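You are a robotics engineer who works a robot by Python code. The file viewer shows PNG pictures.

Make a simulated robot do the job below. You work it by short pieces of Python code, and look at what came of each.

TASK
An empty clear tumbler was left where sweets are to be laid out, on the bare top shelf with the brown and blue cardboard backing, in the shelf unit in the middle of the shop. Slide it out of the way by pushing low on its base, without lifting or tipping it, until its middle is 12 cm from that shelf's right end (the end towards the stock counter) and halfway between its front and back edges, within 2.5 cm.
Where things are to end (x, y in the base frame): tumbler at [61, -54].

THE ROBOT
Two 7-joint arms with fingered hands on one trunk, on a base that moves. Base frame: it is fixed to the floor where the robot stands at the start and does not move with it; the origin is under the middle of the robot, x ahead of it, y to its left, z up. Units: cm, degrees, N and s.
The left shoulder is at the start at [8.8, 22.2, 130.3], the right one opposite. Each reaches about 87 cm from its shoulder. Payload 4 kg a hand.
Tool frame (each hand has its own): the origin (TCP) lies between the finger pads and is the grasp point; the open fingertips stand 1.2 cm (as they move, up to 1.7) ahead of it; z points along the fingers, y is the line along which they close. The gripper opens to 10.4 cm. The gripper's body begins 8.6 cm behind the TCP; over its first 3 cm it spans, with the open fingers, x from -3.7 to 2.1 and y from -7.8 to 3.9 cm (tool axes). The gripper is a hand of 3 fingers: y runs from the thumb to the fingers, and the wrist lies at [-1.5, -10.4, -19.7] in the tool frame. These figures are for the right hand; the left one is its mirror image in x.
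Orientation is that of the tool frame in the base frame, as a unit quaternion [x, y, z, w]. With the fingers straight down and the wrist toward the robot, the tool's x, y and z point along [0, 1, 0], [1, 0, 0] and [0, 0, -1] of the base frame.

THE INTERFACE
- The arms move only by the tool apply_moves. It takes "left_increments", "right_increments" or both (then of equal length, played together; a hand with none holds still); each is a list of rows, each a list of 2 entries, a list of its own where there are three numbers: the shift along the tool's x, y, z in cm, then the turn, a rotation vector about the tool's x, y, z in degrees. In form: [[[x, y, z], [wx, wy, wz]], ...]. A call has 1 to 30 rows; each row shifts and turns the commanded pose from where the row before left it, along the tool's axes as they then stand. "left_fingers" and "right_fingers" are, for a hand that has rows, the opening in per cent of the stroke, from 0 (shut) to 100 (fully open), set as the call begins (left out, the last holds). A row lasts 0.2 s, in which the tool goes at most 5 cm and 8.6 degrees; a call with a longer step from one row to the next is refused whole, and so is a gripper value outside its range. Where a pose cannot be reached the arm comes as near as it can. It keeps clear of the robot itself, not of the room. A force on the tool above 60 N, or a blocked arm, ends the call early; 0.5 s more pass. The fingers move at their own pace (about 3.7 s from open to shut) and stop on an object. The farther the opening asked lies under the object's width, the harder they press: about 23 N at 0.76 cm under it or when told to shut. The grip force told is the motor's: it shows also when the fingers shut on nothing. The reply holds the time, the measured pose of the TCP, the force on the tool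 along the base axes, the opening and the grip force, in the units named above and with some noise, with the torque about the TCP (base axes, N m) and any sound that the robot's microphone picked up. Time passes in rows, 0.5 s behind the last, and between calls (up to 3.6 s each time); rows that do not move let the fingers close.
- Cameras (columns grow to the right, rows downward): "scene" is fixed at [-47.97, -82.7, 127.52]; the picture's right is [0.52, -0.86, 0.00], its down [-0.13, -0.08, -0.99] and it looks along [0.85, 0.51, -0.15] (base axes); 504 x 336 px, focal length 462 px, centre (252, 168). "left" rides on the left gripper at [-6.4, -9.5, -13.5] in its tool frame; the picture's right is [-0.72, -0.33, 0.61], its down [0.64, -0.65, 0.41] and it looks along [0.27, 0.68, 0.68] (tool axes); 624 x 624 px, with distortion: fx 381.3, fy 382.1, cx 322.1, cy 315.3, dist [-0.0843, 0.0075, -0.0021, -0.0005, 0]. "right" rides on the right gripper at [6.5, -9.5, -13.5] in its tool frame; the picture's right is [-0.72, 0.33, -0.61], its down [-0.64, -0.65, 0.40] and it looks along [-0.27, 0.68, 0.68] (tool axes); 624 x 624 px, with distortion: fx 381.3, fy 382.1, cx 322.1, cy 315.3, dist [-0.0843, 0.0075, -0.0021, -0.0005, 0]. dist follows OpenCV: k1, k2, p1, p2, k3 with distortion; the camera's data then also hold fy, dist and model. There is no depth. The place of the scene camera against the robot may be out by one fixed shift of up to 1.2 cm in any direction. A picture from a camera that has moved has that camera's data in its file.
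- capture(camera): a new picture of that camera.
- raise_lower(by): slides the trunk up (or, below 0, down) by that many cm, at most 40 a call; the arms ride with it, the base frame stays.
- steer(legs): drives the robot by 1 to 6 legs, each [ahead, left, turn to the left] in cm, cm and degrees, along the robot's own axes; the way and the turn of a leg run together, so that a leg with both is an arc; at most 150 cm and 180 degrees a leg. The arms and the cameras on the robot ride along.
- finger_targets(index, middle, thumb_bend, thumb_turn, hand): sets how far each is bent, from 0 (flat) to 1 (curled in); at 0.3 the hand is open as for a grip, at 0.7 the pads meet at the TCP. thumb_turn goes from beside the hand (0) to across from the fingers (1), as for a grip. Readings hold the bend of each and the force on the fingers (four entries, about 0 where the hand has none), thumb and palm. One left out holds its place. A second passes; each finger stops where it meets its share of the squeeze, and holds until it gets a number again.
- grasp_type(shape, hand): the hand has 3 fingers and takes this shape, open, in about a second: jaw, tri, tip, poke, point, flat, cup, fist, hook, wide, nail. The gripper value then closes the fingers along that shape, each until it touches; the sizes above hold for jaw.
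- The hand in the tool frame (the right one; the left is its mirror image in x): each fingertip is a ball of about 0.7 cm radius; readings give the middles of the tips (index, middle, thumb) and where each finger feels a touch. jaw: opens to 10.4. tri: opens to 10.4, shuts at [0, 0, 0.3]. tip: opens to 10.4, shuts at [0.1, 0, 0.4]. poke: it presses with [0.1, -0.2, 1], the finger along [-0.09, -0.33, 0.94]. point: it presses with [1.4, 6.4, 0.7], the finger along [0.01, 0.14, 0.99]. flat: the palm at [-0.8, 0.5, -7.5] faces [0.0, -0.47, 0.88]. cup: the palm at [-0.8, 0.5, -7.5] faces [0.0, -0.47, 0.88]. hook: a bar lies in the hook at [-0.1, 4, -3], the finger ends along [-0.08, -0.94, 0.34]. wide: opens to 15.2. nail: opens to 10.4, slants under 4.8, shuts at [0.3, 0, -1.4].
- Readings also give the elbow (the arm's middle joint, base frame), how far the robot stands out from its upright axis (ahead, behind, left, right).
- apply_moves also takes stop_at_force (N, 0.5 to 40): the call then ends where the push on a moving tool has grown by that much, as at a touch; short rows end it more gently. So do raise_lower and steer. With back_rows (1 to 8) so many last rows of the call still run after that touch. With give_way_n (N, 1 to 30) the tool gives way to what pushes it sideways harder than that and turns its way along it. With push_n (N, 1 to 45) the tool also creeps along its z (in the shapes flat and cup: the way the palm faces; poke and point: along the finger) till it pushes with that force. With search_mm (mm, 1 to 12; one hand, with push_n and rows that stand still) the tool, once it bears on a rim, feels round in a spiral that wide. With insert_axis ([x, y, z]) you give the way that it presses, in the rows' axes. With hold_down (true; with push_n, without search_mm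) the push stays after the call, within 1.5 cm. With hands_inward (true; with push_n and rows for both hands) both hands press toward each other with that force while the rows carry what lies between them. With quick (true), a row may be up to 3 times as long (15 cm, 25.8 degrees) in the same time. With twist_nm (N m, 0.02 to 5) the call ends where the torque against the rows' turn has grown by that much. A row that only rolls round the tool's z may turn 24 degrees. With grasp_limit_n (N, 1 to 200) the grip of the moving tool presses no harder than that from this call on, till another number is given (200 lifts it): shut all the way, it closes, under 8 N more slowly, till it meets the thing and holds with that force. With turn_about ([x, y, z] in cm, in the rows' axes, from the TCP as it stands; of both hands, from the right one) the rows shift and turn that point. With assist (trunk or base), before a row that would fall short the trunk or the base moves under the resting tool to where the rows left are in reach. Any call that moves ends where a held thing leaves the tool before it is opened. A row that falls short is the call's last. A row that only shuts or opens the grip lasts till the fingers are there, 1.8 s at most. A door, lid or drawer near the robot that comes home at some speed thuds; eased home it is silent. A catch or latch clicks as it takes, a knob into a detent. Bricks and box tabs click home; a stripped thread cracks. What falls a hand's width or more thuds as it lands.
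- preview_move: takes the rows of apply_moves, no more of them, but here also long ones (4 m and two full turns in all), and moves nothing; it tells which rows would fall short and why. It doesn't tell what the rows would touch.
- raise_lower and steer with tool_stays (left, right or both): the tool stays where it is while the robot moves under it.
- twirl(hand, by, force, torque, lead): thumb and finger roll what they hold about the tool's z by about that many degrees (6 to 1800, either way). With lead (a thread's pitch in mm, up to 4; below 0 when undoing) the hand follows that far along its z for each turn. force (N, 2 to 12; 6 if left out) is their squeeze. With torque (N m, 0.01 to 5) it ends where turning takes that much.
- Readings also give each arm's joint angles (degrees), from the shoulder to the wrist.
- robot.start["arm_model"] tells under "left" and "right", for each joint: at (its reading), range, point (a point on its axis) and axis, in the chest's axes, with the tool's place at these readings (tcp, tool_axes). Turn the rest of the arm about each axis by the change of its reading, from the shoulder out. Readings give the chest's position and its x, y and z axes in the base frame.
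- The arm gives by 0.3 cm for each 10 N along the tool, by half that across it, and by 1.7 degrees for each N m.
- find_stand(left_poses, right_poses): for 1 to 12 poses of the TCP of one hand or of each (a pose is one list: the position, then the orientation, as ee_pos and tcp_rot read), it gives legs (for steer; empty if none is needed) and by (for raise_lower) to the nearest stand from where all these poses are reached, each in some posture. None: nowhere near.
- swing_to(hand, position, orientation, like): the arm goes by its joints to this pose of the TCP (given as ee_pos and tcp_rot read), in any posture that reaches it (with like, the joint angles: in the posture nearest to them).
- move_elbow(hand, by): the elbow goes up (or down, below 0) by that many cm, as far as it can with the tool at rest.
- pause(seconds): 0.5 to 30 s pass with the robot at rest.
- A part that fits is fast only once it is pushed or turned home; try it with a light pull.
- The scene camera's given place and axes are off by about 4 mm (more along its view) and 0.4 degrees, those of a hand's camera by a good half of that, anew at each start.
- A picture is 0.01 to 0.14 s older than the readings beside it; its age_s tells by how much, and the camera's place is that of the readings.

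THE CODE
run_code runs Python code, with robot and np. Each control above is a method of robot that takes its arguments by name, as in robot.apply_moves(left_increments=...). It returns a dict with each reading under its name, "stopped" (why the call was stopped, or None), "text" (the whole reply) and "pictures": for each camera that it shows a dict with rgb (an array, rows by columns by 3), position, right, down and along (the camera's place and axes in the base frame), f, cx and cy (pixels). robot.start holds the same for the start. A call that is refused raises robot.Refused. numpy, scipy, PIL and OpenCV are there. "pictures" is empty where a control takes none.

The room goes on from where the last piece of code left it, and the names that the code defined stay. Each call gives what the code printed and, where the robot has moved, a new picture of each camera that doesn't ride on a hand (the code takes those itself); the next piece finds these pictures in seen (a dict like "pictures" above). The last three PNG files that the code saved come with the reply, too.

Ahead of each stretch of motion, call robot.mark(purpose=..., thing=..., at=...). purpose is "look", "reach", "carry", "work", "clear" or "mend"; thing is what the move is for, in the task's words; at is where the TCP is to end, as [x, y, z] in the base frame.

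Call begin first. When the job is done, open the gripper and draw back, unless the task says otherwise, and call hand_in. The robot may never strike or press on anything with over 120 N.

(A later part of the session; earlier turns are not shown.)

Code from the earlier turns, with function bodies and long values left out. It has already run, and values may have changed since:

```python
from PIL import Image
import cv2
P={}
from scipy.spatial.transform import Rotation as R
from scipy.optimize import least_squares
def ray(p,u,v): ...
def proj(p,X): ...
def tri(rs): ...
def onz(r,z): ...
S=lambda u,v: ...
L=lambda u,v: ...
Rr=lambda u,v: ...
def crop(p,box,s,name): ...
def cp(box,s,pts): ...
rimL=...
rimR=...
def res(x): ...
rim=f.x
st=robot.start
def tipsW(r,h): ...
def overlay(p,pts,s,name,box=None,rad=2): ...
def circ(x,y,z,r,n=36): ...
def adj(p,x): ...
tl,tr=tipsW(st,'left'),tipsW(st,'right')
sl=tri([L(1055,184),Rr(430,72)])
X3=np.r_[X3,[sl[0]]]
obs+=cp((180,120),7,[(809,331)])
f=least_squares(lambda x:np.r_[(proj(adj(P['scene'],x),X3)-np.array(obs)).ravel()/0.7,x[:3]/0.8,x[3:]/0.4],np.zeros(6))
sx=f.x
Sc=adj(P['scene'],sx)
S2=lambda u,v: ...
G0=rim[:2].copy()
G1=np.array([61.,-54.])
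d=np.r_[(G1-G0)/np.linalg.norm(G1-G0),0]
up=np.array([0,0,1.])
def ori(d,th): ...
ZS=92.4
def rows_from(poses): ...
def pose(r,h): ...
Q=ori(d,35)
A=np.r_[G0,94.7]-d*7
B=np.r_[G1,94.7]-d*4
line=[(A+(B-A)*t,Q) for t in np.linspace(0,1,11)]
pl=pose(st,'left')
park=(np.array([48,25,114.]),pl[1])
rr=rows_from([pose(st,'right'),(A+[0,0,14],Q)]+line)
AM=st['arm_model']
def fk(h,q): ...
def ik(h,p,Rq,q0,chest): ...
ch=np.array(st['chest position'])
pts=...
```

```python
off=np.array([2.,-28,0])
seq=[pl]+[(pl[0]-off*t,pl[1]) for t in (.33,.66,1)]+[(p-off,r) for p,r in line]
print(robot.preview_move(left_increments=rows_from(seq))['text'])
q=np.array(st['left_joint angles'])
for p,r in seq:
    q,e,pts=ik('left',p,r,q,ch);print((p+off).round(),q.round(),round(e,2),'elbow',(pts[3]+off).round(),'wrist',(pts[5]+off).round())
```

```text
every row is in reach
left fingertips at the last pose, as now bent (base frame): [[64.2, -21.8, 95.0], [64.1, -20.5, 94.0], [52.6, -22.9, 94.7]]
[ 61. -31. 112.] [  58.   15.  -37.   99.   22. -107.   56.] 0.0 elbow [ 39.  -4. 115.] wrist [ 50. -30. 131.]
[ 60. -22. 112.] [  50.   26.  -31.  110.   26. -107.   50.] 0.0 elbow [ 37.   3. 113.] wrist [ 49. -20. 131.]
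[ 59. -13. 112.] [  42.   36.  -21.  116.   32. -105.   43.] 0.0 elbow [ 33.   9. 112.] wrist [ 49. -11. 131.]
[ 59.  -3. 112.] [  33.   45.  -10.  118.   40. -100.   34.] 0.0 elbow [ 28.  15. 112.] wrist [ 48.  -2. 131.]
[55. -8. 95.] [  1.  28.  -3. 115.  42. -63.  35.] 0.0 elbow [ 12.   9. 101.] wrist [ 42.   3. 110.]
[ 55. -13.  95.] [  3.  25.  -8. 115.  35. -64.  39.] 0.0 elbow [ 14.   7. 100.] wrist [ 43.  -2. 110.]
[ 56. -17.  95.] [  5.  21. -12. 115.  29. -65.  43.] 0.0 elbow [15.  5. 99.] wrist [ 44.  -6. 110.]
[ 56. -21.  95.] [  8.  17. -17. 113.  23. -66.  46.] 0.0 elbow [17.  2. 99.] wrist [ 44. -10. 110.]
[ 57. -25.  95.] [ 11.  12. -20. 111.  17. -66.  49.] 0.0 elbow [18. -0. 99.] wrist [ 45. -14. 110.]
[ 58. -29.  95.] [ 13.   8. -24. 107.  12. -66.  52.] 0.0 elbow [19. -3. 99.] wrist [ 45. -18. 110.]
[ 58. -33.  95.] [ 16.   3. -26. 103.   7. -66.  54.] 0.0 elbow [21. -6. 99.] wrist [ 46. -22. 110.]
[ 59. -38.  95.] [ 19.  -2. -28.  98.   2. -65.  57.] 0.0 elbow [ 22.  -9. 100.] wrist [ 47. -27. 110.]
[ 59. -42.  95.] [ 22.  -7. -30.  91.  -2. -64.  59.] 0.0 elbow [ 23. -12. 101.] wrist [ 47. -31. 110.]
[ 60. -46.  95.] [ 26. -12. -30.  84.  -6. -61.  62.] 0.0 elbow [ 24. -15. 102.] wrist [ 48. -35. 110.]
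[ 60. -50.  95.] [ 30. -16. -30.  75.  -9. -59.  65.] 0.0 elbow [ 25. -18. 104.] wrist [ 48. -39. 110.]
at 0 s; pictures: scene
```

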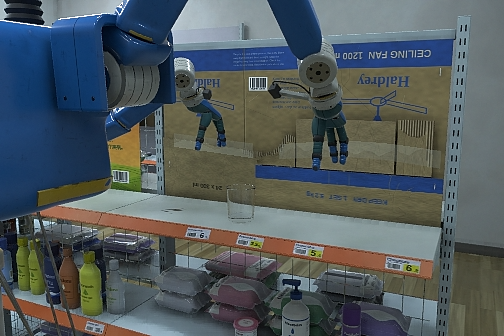

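```python
robot.mark(purpose='reach',thing='empty clear tumbler',at=[float(v) for v in A.round(1)])
r=robot.steer(legs=[[1.5,-28,0]],tool_stays='left')
print(r['text'])
P1={}
for c in ['left','right']:
    P1[c]=robot.capture(camera=c)['pictures'][c]
    overlay(P1[c],np.r_[circ(*rim),circ(*G1,ZS,3.5)],2,c+'1.png')
```

```text
clock: 6.5
left_ee_pos: [58.67, -3.67, 111.89]
left_tcp_rot: [0.708, 0.706, 0.0, -0.001]
left_ft_force: [0.2, 0.2, 0.3]
left_moment: [0.02, -0.01, -0.03]
left_width: 10.39
left_finger_force: 0.0
left_shape: jaw
left_bend: [0.3, 0.3, 0.3, 0.97]
left_finger forces: [0.0, 0.0, 0.0, 0.0, 0.1, 0.1]
left_fingertips: [[-0.6, 5.83, 0.32], [1.1, 5.99, 0.37], [-0.04, -5.92, 0.18]]
left_joint angles: [33.7, 46.4, -11.1, 117.0, 41.2, -98.5, 35.5]
left_elbow: [27.62, 14.76, 113.12]
right_ee_pos: [42.18, -75.01, 112.45]
right_tcp_rot: [0.708, 0.707, 0.0, 0.0]
right_ft_force: [-0.1, 0.1, -0.9]
right_moment: [0.02, 0.02, -0.02]
right_width: 10.35
right_finger_force: 0.1
right_shape: jaw
right_bend: [0.3, 0.3, 0.3, 0.97]
right_finger forces: [0.0, 0.0, 0.0, 0.1, 0.0, 0.0]
right_fingertips: [[0.62, 5.81, 0.32], [-1.11, 5.9, 0.38], [-0.01, -5.86, 0.11]]
right_joint angles: [3.2, 146.5, -42.4, 125.9, 14.3, 7.8, 114.7]
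right_elbow: [9.77, -70.31, 155.43]
trunk travel left (down, up): [-70.9, 23.1]
robot x, y, heading: [1.23, -28.63, -0.3]
stands out: [64.7, 31.1, 51.3, 53.1]
chest position: [1.64, -28.41, 129.23]
chest axes: [[1.0, -0.0014, -0.0018], [0.0014, 1.0, 0.0003], [0.0018, -0.0003, 1.0]]
at 6 s; pictures: scene, left1.png, right1.png
```

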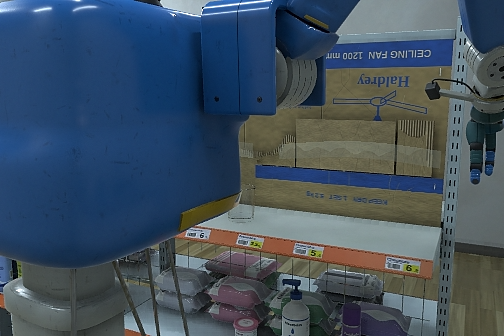

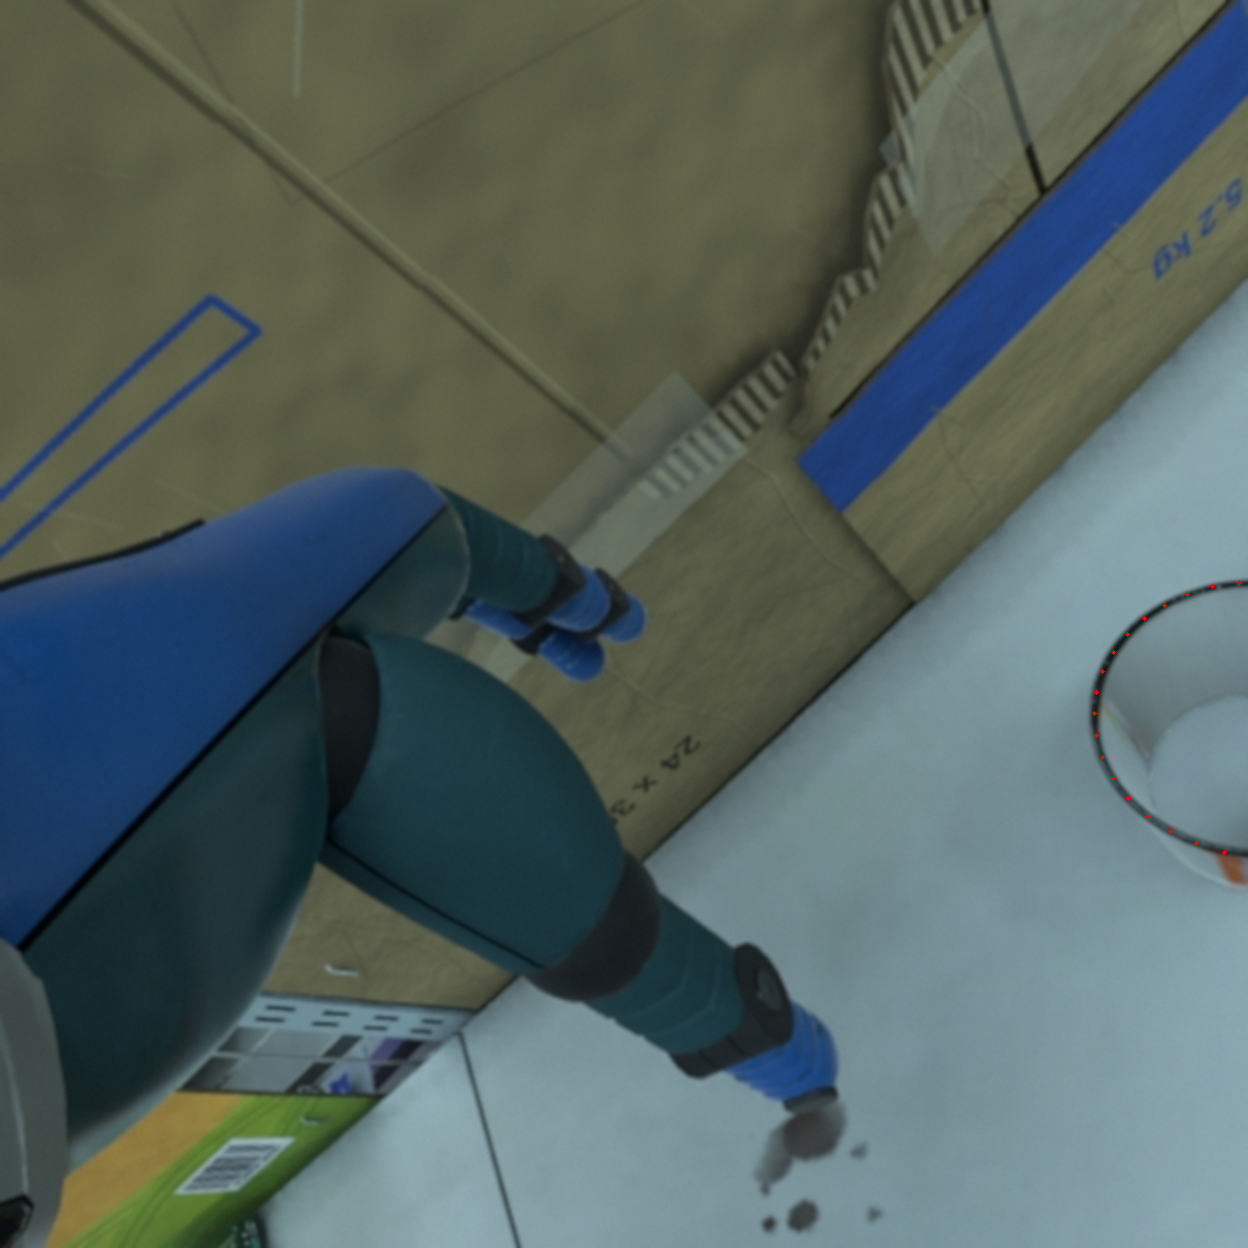

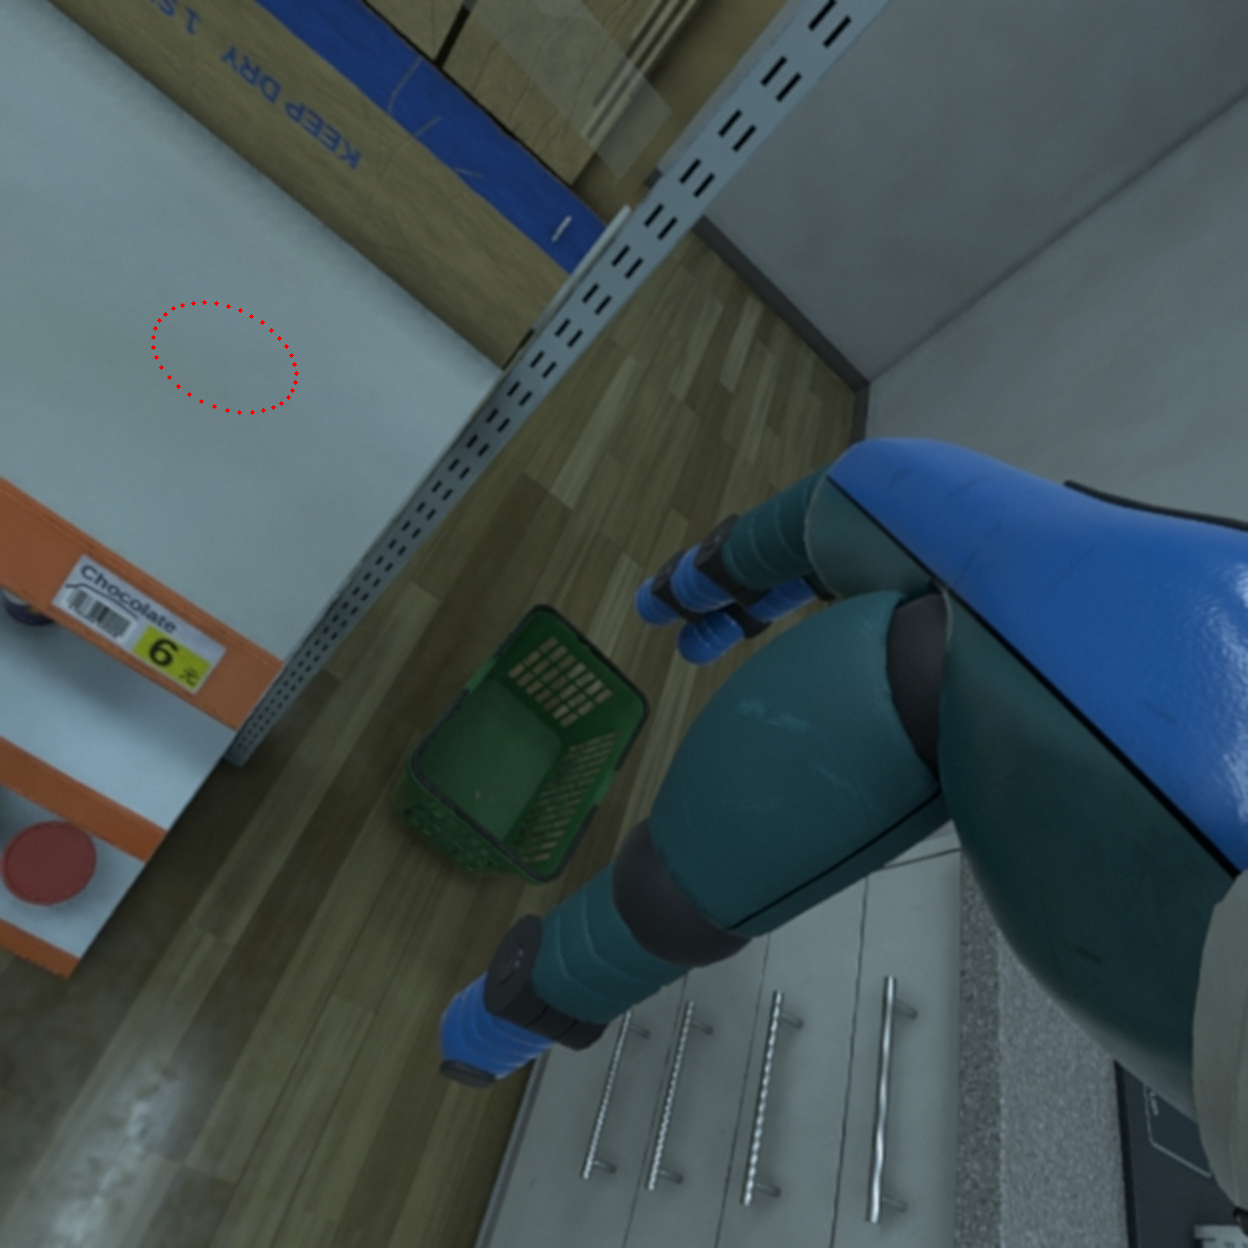

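```python
R1=lambda u,v:ray(P1['right'],(u+.5)/2-.5,(v+.5)/2-.5)
print('back corner',tri([R1(503,371),S2(1324,684)]),'front corner',tri([R1(284,661),S2(1300,782)]))
cb,cf=onz(R1(503,371),ZS),onz(R1(284,661),ZS);eb,ef=onz(R1(52,0),ZS),onz(R1(0,476),ZS)
u=(eb-cb)/np.linalg.norm(eb-cb)+(ef-cf)/np.linalg.norm(ef-cf);u/=np.linalg.norm(u)
print(cb,cf,eb,ef,u,'goal by shelf',(cb+cf)/2+12*u)
from scipy.spatial.transform import Slerp
def glide(p0,p1,n):
    s=Slerp([0,1],R.concatenate([p0[1],p1[1]]));ts=(1-np.cos(np.linspace(0,np.pi,n+1)))/2
    return [(p0[0]+(p1[0]-p0[0])*t,s(min(t,1))) for t in ts]
A1=np.r_[G0,96.5]-d*8.5
robot.mark(purpose='reach',thing='empty clear tumbler',at=[float(v) for v in A1.round(1)])
r=robot.apply_moves(left_increments=rows_from(glide(pose(r,'left'),(A1,Q),14)),left_fingers=30)
def show(r): print('\n'.join(l for l in r['text'].split('\n') if not l.startswith('right')),r['stopped']);print('tips',tipsW(r,'left').round(2))
show(r);print(A1,Q.as_quat())
P2=robot.capture(camera='left')['pictures']['left']
overlay(P2,np.r_[circ(*rim),circ(*G0,ZS,3.5),tipsW(r,'left'),[[70.91,-10.74,92.5]]],2,'left2.png')
```

```text
back corner (array([ 76.5 , -64.01,  91.95]), [np.float64(0.03), np.float64(0.03)]) front corner (array([ 49.64, -66.83,  92.23]), [np.float64(0.16), np.float64(0.16)])
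[ 75.92 -64.04  92.4 ] [ 49.53 -66.69  92.4 ] [ 72.68 -30.38  92.4 ] [ 48.11 -53.24  92.4 ] [-0.10040433  0.99494672  0.        ] goal by shelf [ 61.52014805 -53.42563939  92.4       ]
clock: 10.5
left_ee_pos: [54.28, -6.95, 96.57]
left_tcp_rot: [0.624, 0.722, -0.195, 0.228]
left_ft_force: [1.0, 0.0, 0.1]
left_moment: [-0.01, -0.01, 0.01]
left_width: 2.95
left_finger_force: 0.0
left_shape: jaw
left_bend: [0.58, 0.58, 0.59, 1.0]
left_finger forces: [0.0, 0.0, 0.0, 0.1, 0.0, 0.1]
left_fingertips: [[-0.58, 2.22, 0.41], [1.1, 2.33, 0.34], [0.03, -2.39, 0.33]]
left_joint angles: [1.0, 31.6, -1.3, 116.0, 45.4, -64.1, 35.8]
left_elbow: [12.04, 10.51, 102.22]
left joints allow a turn about the tool's z of: [200.0, -70.0]
trunk travel left (down, up): [-70.9, 23.1]
robot x, y, heading: [1.23, -28.63, -0.3]
stands out: [58.5, 31.1, 46.4, 53.1]
chest position: [1.59, -28.43, 129.23]
chest axes: [[1.0, -0.0014, -0.0014], [0.0014, 1.0, 0.0005], [0.0014, -0.0005, 1.0]] None
tips [[56.58 -7.33 96.57]
 [56.48 -5.91 95.67]
 [51.94 -7.46 96.28]]
[54.37701165 -6.91956305 96.5       ] [ 0.62564766  0.71982014 -0.19726595  0.22695842]
at 11 s; pictures: scene, left2.png
```

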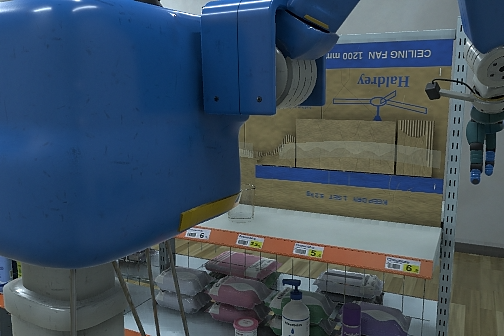

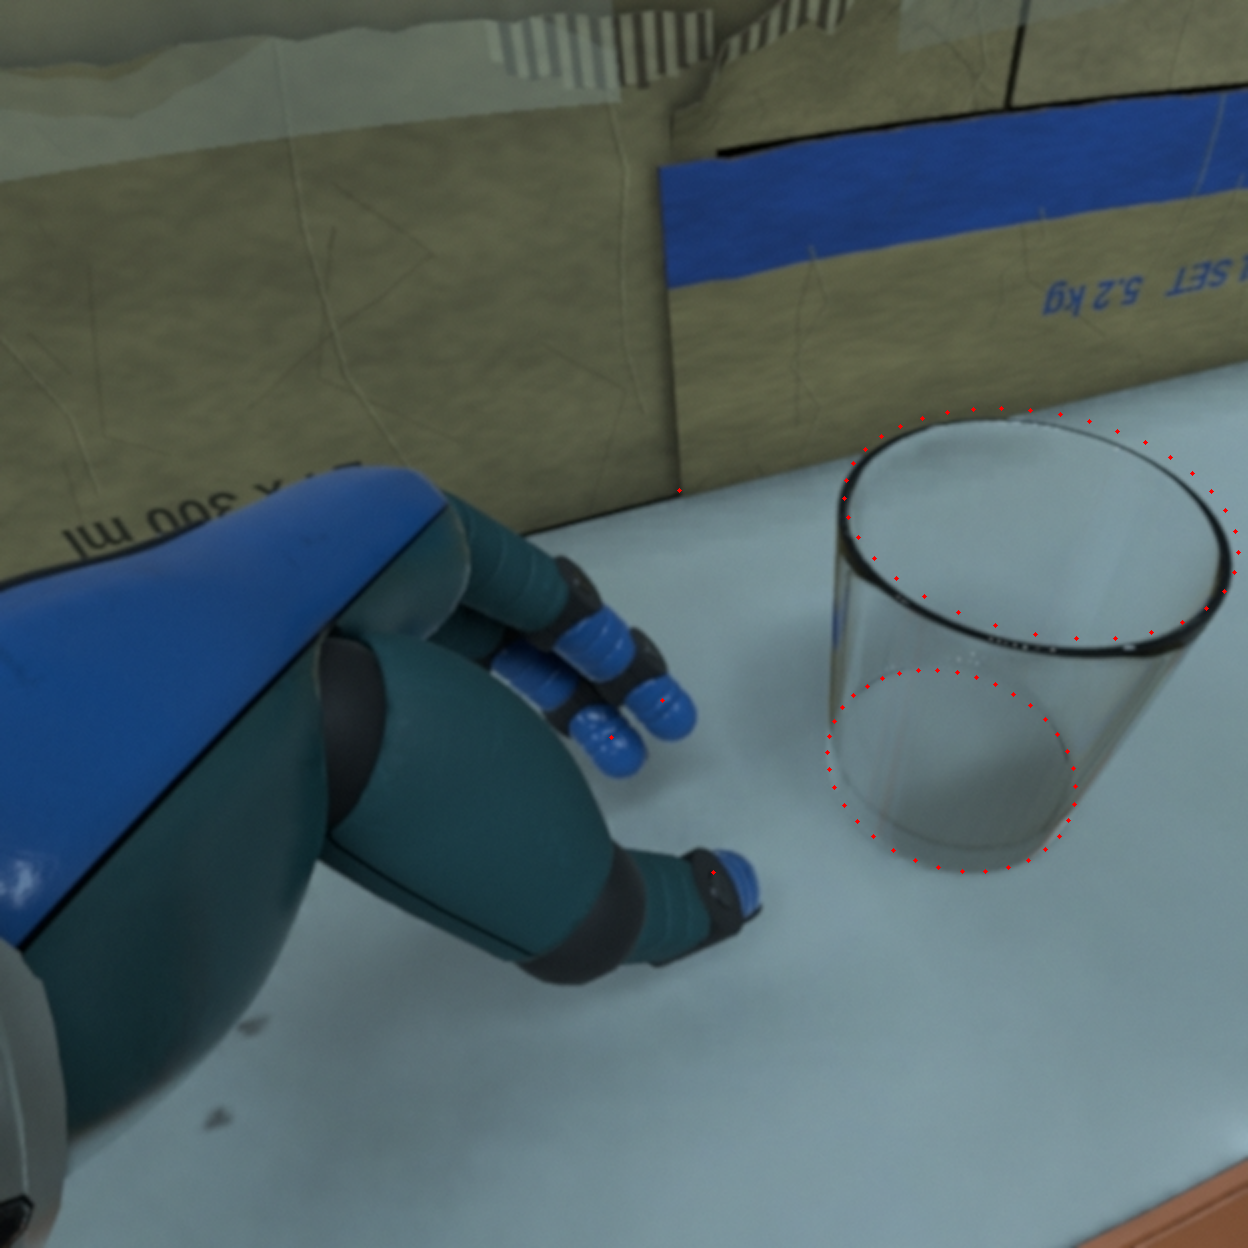

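```python
L2=lambda u,v:ray(P2,(u+.5)/2-.5,(v+.5)/2-.5)
print(tri([L(868,1145),L2(252,1025)]),tri([L(884,1210),L2(218,1118)]),tri([L(922,597),L2(680,495)]))
rim2=cp((0,0),2,[(843,510),(862,461),(920,427),(990,418),(1080,432),(1160,467),(1208,515),(1226,565),(1205,618),(1150,648),(1080,652),(1000,641),(930,616),(870,577)])
def fitrim(views,x0,fix=None):
    def res(x):
        x=np.r_[x,fix] if fix is not None else x
        out=[]
        for p,pts in views:
            for u,v in pts:
                o,dd=ray(p,u,v);X=o+dd*(x[2]-o[2])/dd[2];out.append(np.hypot(*(X[:2]-x[:2]))-x[3])
        return out
    f=least_squares(res,x0);return f.x,np.abs(f.fun).max()
print(fitrim([(P['left'],rimL),(P2,rim2)],rim))
print(fitrim([(P['left'],rimL),(P2,rim2),(P['right'],rimR)],rim))
```

```text
(array([52.53,  4.64, 91.88]), [np.float64(0.0), np.float64(0.0)]) (array([50.3 ,  5.08, 92.15]), [np.float64(0.01), np.float64(0.01)]) (array([ 71.32, -10.79,  91.95]), [np.float64(0.04), np.float64(0.04)])
(array([ 55.6780326 , -15.38493034, 101.09867075,   3.89450419]), np.float64(0.08941010134807614))
(array([ 55.61539908, -15.2165888 , 101.31836676,   3.84572724]), np.float64(0.23870402484283604))
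at 11 s; pictures: none, as the robot has not moved
```

```python
ZS=92.1;G0=np.array([55.68,-15.38]);G1=np.array([61.2,-53.8]);RIM=[101.1,3.89]
d=np.r_[(G1-G0)/np.linalg.norm(G1-G0),0];side=np.array([-d[1],d[0],0]);Q=ori(d,35);ZP=94.4
C0=np.r_[G0,ZP]-4.05*d+0.5*side
p0=pose(r,'left')
path=glide(p0,(C0-1.5*d,Q),8)+[(C0+s*d,Q) for s in (-1.2,-.9,-.6,-.3,0,.3,.6,1,1.4,1.9,2.4,2.9,3.4,3.8,4)]
robot.mark(purpose='work',thing='empty clear tumbler',at=[float(v) for v in path[-1][0].round(1)])
r=robot.apply_moves(left_increments=rows_from(path),stop_at_force=7)
show(r);print(path[-1][0])
P3=robot.capture(camera='left')['pictures']['left']
g=np.array(r['left_ee_pos'])+4.05*d-0.5*side
overlay(P3,np.r_[circ(*g[:2],*RIM),circ(*g[:2],ZS,3.5),tipsW(r,'left')],2,'left3.png')
```

```text
clock: 15.7
left_ee_pos: [56.0, -15.38, 94.38]
left_tcp_rot: [0.627, 0.719, -0.197, 0.226]
left_ft_force: [0.7, -0.4, 0.4]
left_moment: [-0.02, -0.02, 0.01]
left_width: 2.97
left_finger_force: 0.1
left_shape: jaw
left_bend: [0.58, 0.58, 0.59, 1.0]
left_finger forces: [0.3, 0.0, 0.1, 0.1, 0.0, 0.0]
left_fingertips: [[-0.64, 2.23, 0.39], [1.1, 2.33, 0.34], [0.04, -2.36, 0.24]]
left_touch: [[-0.99, 1.88, 0.78], -, -]
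left_joint angles: [5.8, 22.9, -10.9, 113.2, 32.2, -63.6, 41.2]
left_elbow: [14.84, 5.79, 100.14]
left joints allow a turn about the tool's z of: [200.0, -70.0]
trunk travel left (down, up): [-70.9, 23.1]
robot x, y, heading: [1.23, -28.63, -0.3]
stands out: [60.3, 31.1, 41.2, 53.2]
chest position: [1.61, -28.46, 129.23]
chest axes: [[1.0, -0.0014, -0.0016], [0.0014, 1.0, 0.0007], [0.0016, -0.0007, 1.0]] None
tips [[ 58.31 -15.82  94.43]
 [ 58.21 -14.36  93.47]
 [ 53.68 -15.8   94.16]]
[ 56.16780717 -15.2594008   94.4       ]
at 16 s; pictures: scene, left3.png
```

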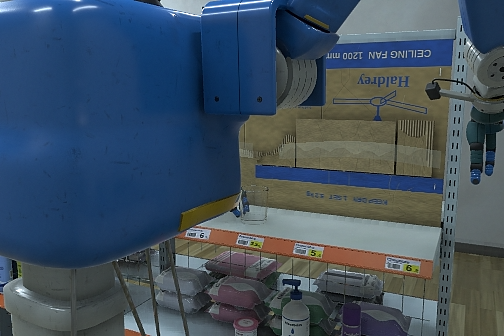

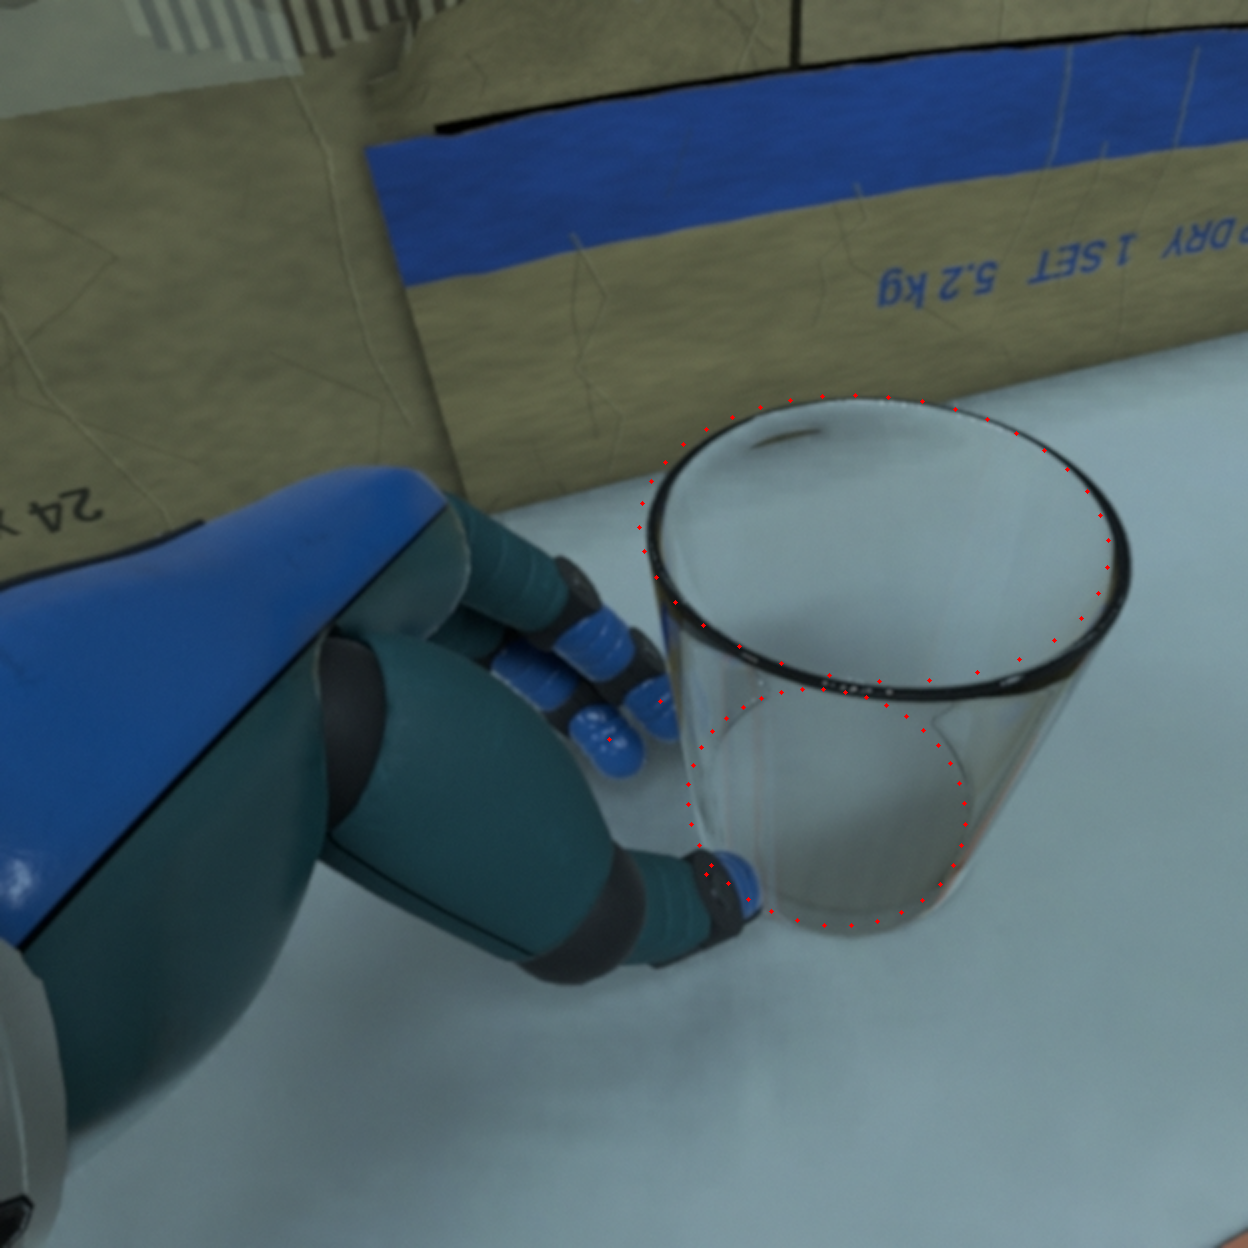

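```python
rim3=cp((0,0),2,[(654,530),(677,468),(740,423),(830,400),(930,404),(1020,434),(1090,488),(1122,555),(1105,620),(1050,670),(970,691),(890,694),(800,675),(720,640),(670,590)])
g3,e=fitrim([(P3,rim3)],g[:2],RIM);print(g3,e,fitrim([(P3,rim3)],np.r_[g[:2],101],[3.89]))
offs=np.r_[g3,ZP]-np.array(r['left_ee_pos']);offs[2]=0;print(offs@d,offs@side)
rem=np.r_[G1-g3,0];print(rem,np.linalg.norm(rem));dd=rem/np.linalg.norm(rem)
ss=np.cumsum([0,.25,.45]+[.75]*26+[.45,.25])
cur=np.array(r['left_ee_pos'])
path=[(cur+s*dd,Q) for s in ss]
robot.mark(purpose='work',thing='empty clear tumbler',at=[float(v) for v in path[-1][0].round(1)])
r=robot.apply_moves(left_increments=rows_from(path),stop_at_force=7)
show(r);print(path[-1][0])
P4=robot.capture(camera='left')['pictures']['left']
g=np.array(r['left_ee_pos'])+offs
overlay(P4,np.r_[circ(*g[:2],*RIM),circ(*g[:2],ZS,3.5),tipsW(r,'left')],2,'left4.png')
```

```text
[ 55.81233789 -19.59575244] 0.07624843192978137 (array([ 55.81418523, -19.59680292, 101.09825265]), np.float64(0.07537051178979093))
4.146214424491633 -0.7852971860447436
[  5.38766211 -34.20424756   0.        ] 34.62596502570325
clock: 24.9
left_ee_pos: [59.22, -35.85, 94.37]
left_tcp_rot: [0.627, 0.719, -0.197, 0.226]
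left_ft_force: [-0.2, -0.4, -0.2]
left_moment: [0.0, -0.04, -0.02]
left_width: 2.97
left_finger_force: 0.0
left_shape: jaw
left_bend: [0.58, 0.58, 0.59, 1.0]
left_finger forces: [0.1, 0.0, 0.0, 0.1, 0.5, 0.0]
left_fingertips: [[-0.64, 2.23, 0.39], [1.1, 2.33, 0.34], [0.04, -2.36, 0.24]]
left_touch: [-, -, [-0.5, -1.94, 0.65]]
left_joint angles: [26.3, 12.7, -37.6, 98.3, 10.7, -62.4, 70.6]
left_elbow: [25.69, -1.85, 102.13]
left joints allow a turn about the tool's z of: [50.0, -70.0]
trunk travel left (down, up): [-70.9, 23.1]
robot x, y, heading: [1.23, -28.63, -0.3]
stands out: [63.5, 31.1, 33.3, 53.2]
chest position: [1.81, -28.67, 129.38]
chest axes: [[1.0, -0.0014, -0.0018], [0.0014, 1.0, 0.0013], [0.0018, -0.0013, 1.0]] None
tips [[ 61.53 -36.29  94.42]
 [ 61.43 -34.83  93.46]
 [ 56.9  -36.27  94.15]]
[ 59.25195667 -36.02545417  94.38      ]
at 25 s; pictures: scene, left4.png
```

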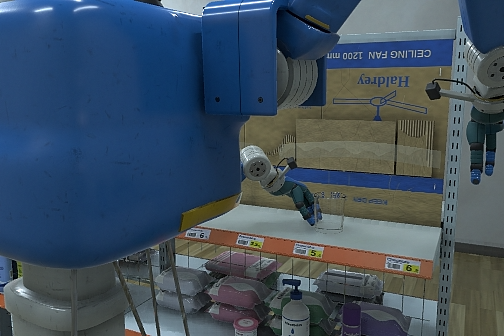

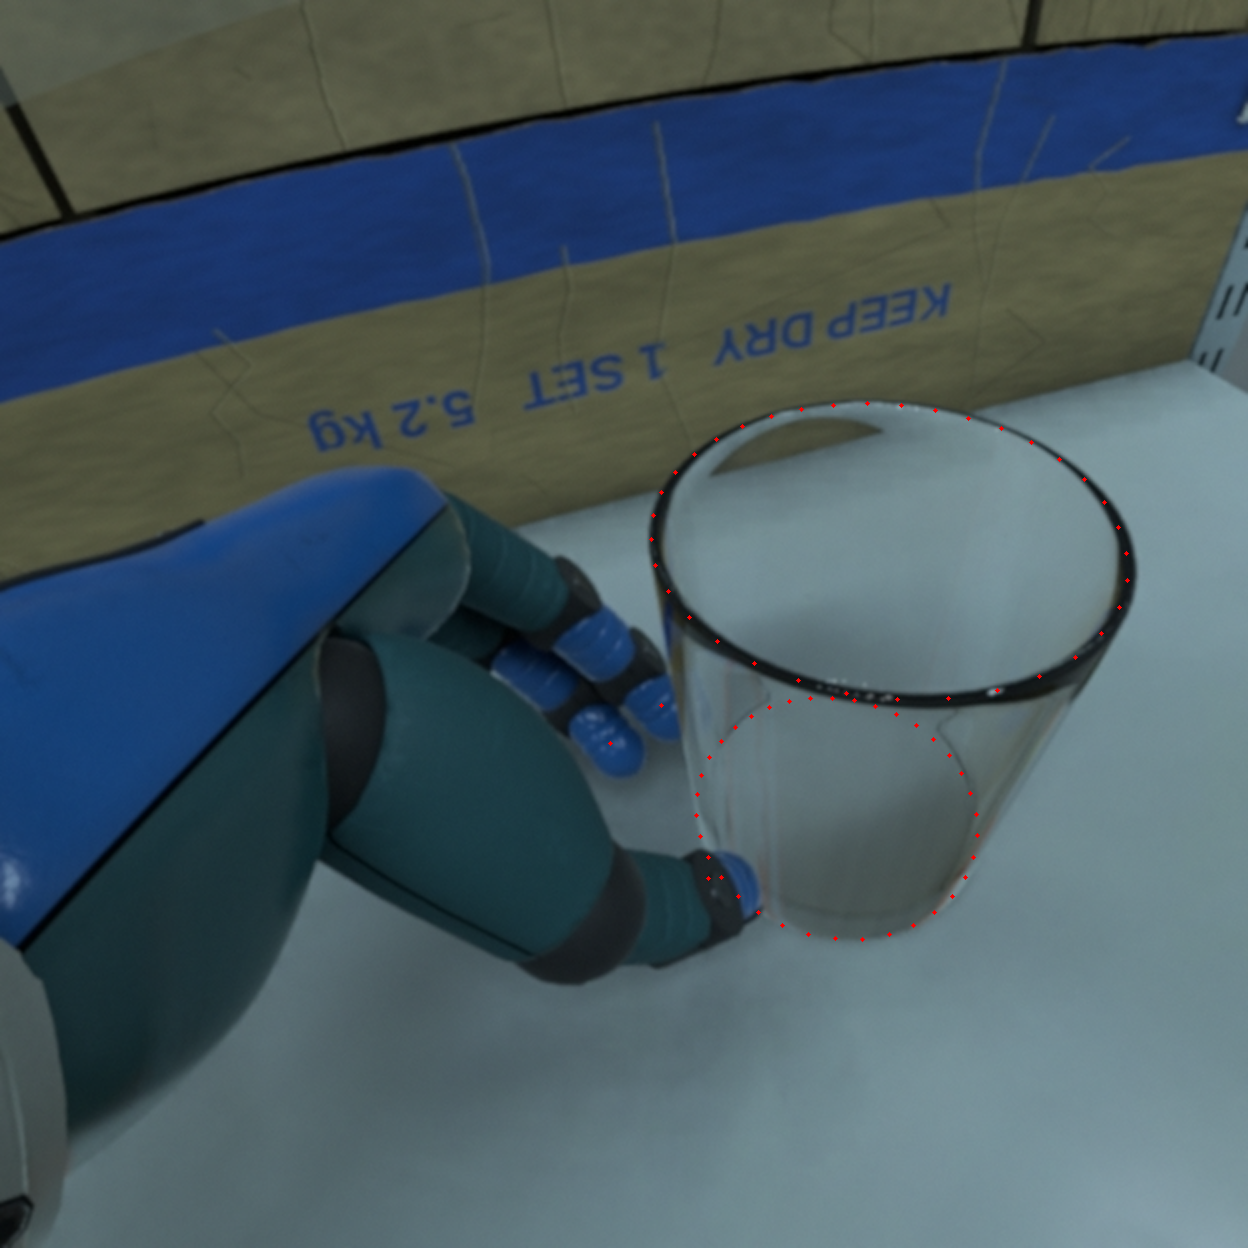

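```python
cur=np.array(r['left_ee_pos']);rem=np.r_[G1-g[:2],0];D=np.linalg.norm(rem);print(g,rem)
ss=np.cumsum([0,.25,.4]+[.5]*25+[.35,.25,.12]);ss=ss/ss[-1]
path=[(cur+s*rem,Q) for s in ss];rows=rows_from(path)
pv=robot.preview_move(left_increments=rows)['text'];print(pv)
if 'every row' in pv:
    robot.mark(purpose='work',thing='empty clear tumbler',at=[float(v) for v in path[-1][0].round(1)])
    r=robot.apply_moves(left_increments=rows,stop_at_force=7)
    show(r);print(path[-1][0])
    g=np.array(r['left_ee_pos'])+offs;print(g)
    P5={c:robot.capture(camera=c)['pictures'][c] for c in('left','right')}
    for c in P5: overlay(P5[c],np.r_[circ(*G1,*RIM),circ(*G1,ZS,3.5)],2,c+'5.png')
```

```text
[ 59.03233789 -40.06575244  94.37      ] [  2.16766211 -13.73424756   0.        ]
every row is in reach
left fingertips at the last pose, as now bent (base frame): [[63.7, -50.0, 94.4], [63.5, -48.6, 93.4], [59.0, -50.1, 94.2]]
clock: 31.4
left_ee_pos: [61.37, -49.82, 94.36]
left_tcp_rot: [0.627, 0.72, -0.197, 0.224]
left_ft_force: [0.0, 0.8, -0.1]
left_moment: [-0.04, 0.02, -0.01]
left_width: 2.98
left_finger_force: 0.0
left_shape: jaw
left_bend: [0.58, 0.58, 0.59, 1.0]
left_finger forces: [0.3, 0.1, 0.0, 0.1, 0.4, 0.0]
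left_fingertips: [[-0.64, 2.23, 0.39], [1.1, 2.33, 0.34], [0.04, -2.36, 0.24]]
left_joint angles: [44.2, 0.2, -49.6, 74.2, 6.5, -57.6, 87.2]
left_elbow: [32.08, -11.25, 107.34]
left joints allow a turn about the tool's z of: [110.0, -40.0]
trunk travel left (down, up): [-70.9, 23.1]
robot x, y, heading: [1.23, -28.63, -0.3]
stands out: [65.7, 31.1, 29.0, 53.2]
chest position: [1.8, -28.7, 129.17]
chest axes: [[1.0, -0.0014, -0.0021], [0.0014, 1.0, 0.002], [0.002, -0.002, 1.0]] None
tips [[ 63.68 -50.26  94.4 ]
 [ 63.58 -48.8   93.45]
 [ 59.05 -50.25  94.15]]
[ 61.38766211 -49.58424756  94.37      ]
[ 61.18233789 -54.03575244  94.36      ]
at 31 s; pictures: scene, left5.png, right5.png
```

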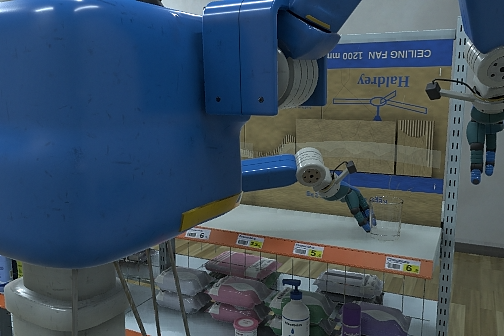

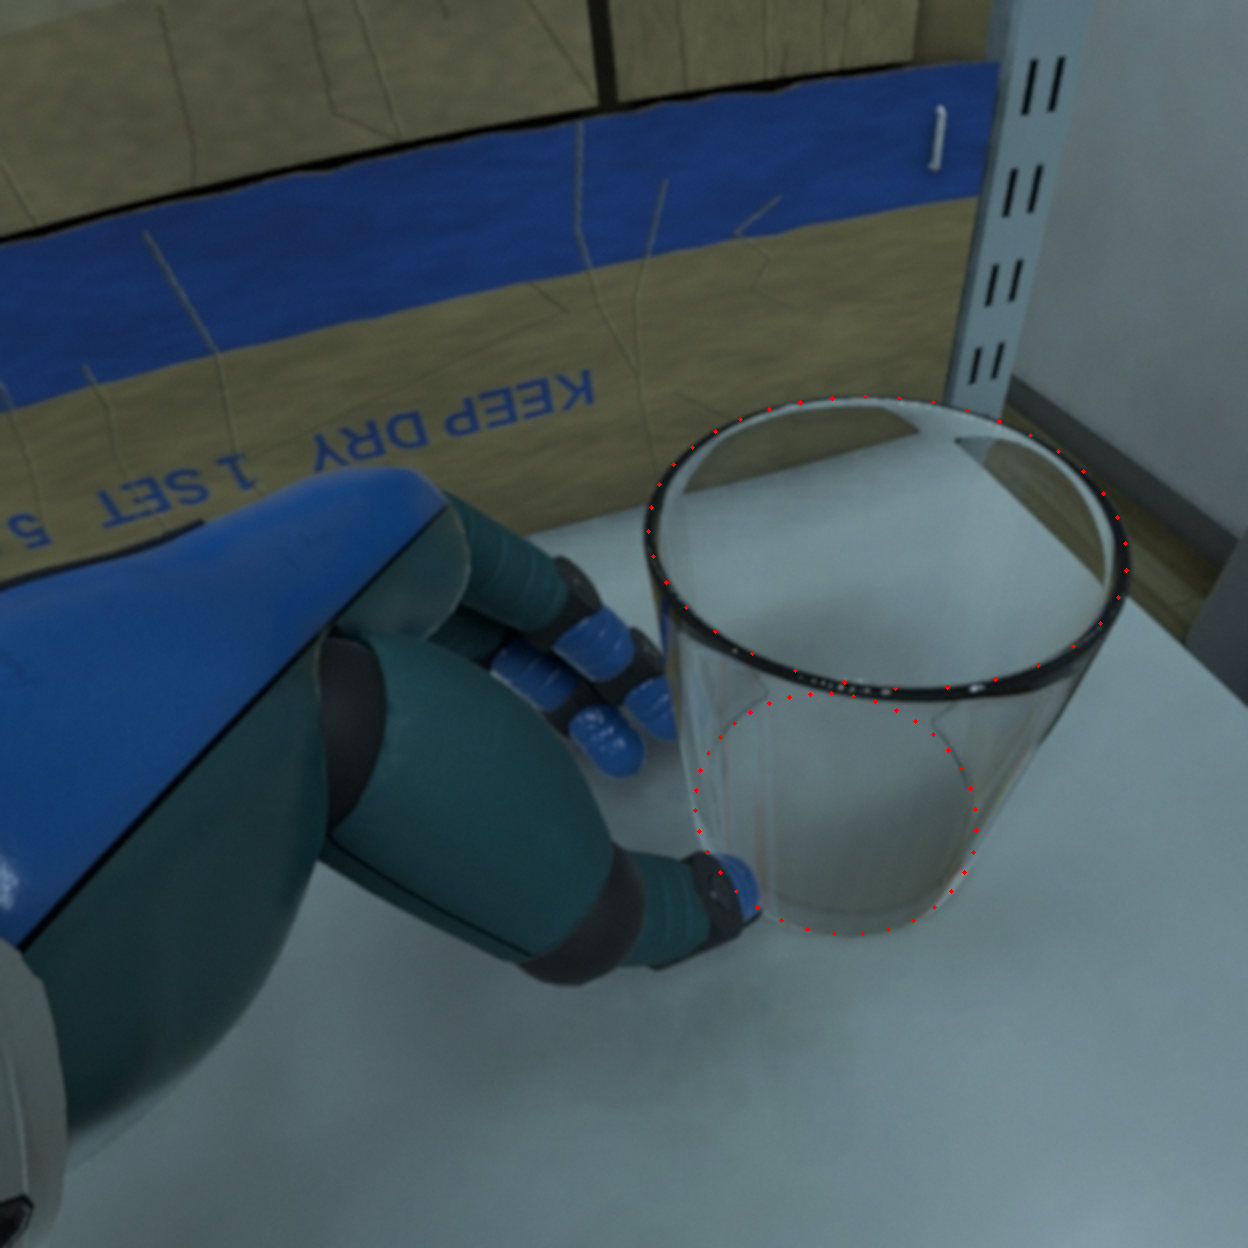

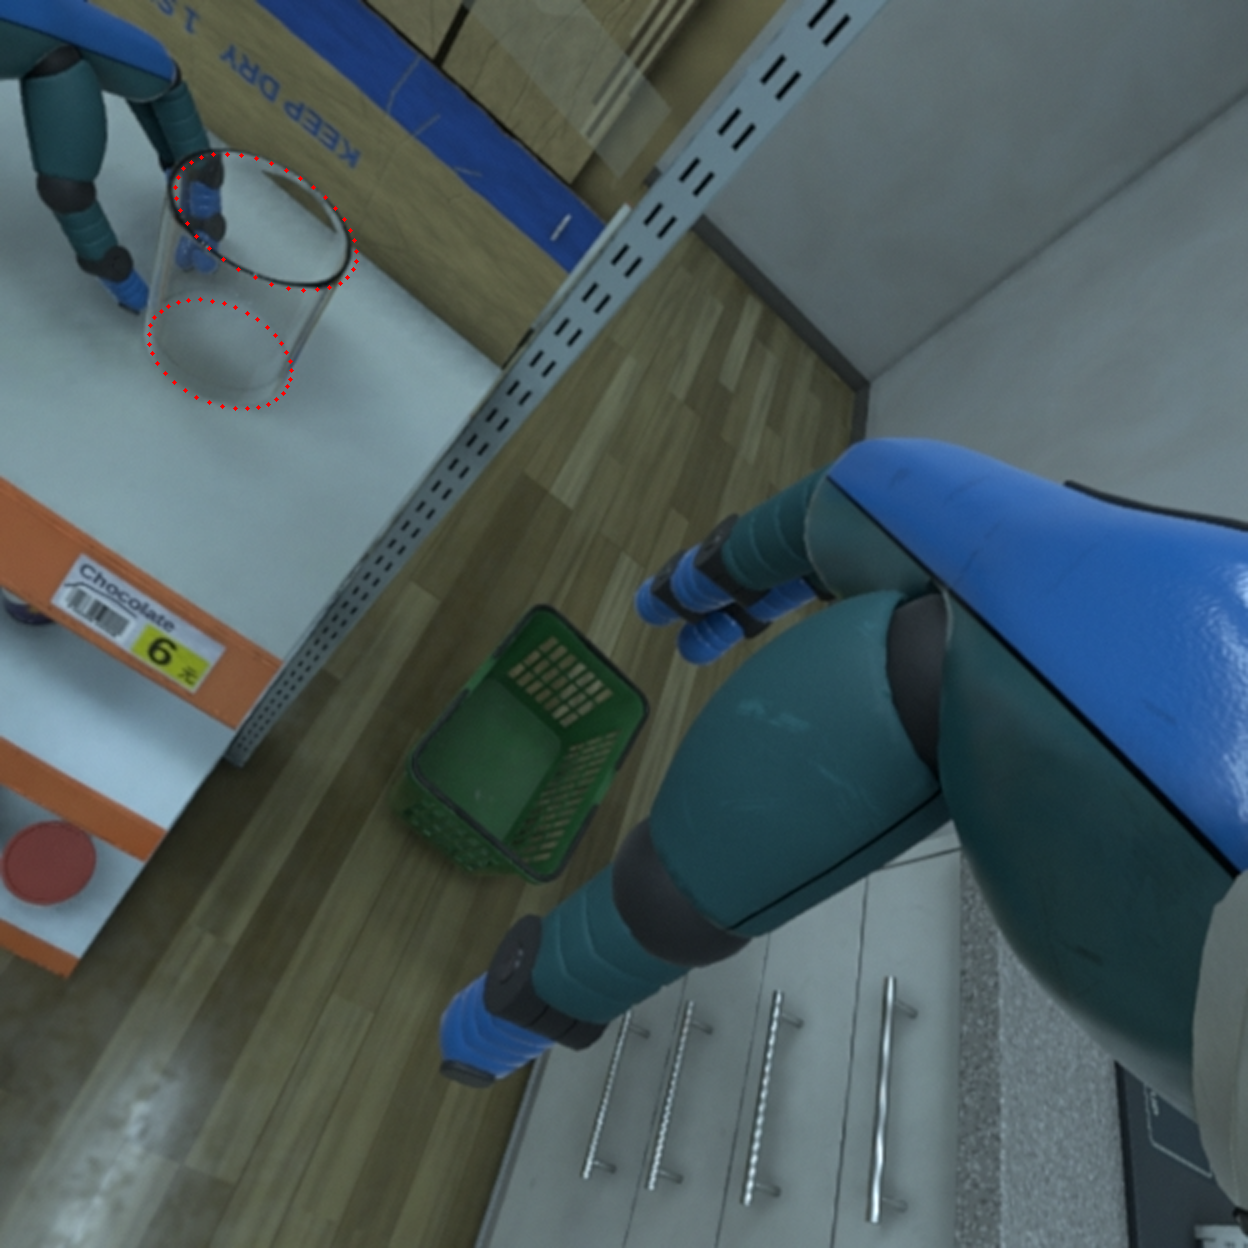

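```python
cur=np.array(r['left_ee_pos']);end=np.array([54.,-31,107]);c1=cur-9*d+[0,0,1.5]
ts=(1-np.cos(np.linspace(0,np.pi,15)))/2
path=[((1-t)**2*cur+2*t*(1-t)*c1+t*t*end,Q) for t in ts];rows=rows_from(path)
pv=robot.preview_move(left_increments=rows)['text'];print(pv)
if 'every row' in pv:
    robot.mark(purpose='clear',thing='empty clear tumbler',at=end.tolist())
    r=robot.apply_moves(left_increments=rows,left_fingers=100);show(r)
    P6={c:robot.capture(camera=c)['pictures'][c] for c in('left','right','scene')}
    for c in ('left','right'): overlay(P6[c],np.r_[circ(61,-54,*RIM),circ(61,-54,ZS,3.5)],2,c+'6.png',rad=1)
    overlay(adj(P6['scene'],sx),np.r_[circ(61,-54,*RIM),circ(61,-54,ZS,3.5)],6,'a.png',(300,160,470,290),rad=1)
```

```text
every row is in reach
left fingertips at the last pose, as now bent (base frame): [[56.5, -31.1, 107.0], [56.3, -29.8, 106.0], [51.7, -31.2, 106.8]]
clock: 34.6
left_ee_pos: [54.1, -30.8, 107.03]
left_tcp_rot: [0.626, 0.719, -0.2, 0.225]
left_ft_force: [0.6, -0.5, -0.1]
left_moment: [0.02, -0.01, -0.02]
left_width: 10.23
left_finger_force: 0.1
left_shape: jaw
left_bend: [0.33, 0.3, 0.3, 0.97]
left_finger forces: [0.0, 0.0, 0.0, 0.1, 0.1, 0.0]
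left_fingertips: [[-0.63, 5.48, 0.4], [1.14, 5.86, 0.37], [-0.04, -5.87, 0.21]]
left_joint angles: [34.6, 29.9, -37.8, 123.2, 24.6, -80.3, 83.7]
left_elbow: [29.33, 5.97, 107.99]
left joints allow a turn about the tool's z of: [60.0, -90.0]
trunk travel left (down, up): [-70.9, 23.1]
robot x, y, heading: [1.23, -28.63, -0.3]
stands out: [59.9, 31.1, 42.1, 53.2]
chest position: [1.68, -28.65, 129.3]
chest axes: [[1.0, -0.0014, -0.0018], [0.0014, 1.0, 0.0011], [0.0018, -0.0011, 1.0]] None
tips [[ 59.63 -30.79 107.03]
 [ 59.8  -29.29 106.04]
 [ 48.3  -31.75 106.92]]
at 35 s; pictures: scene, left6.png, right6.png, a.png
```

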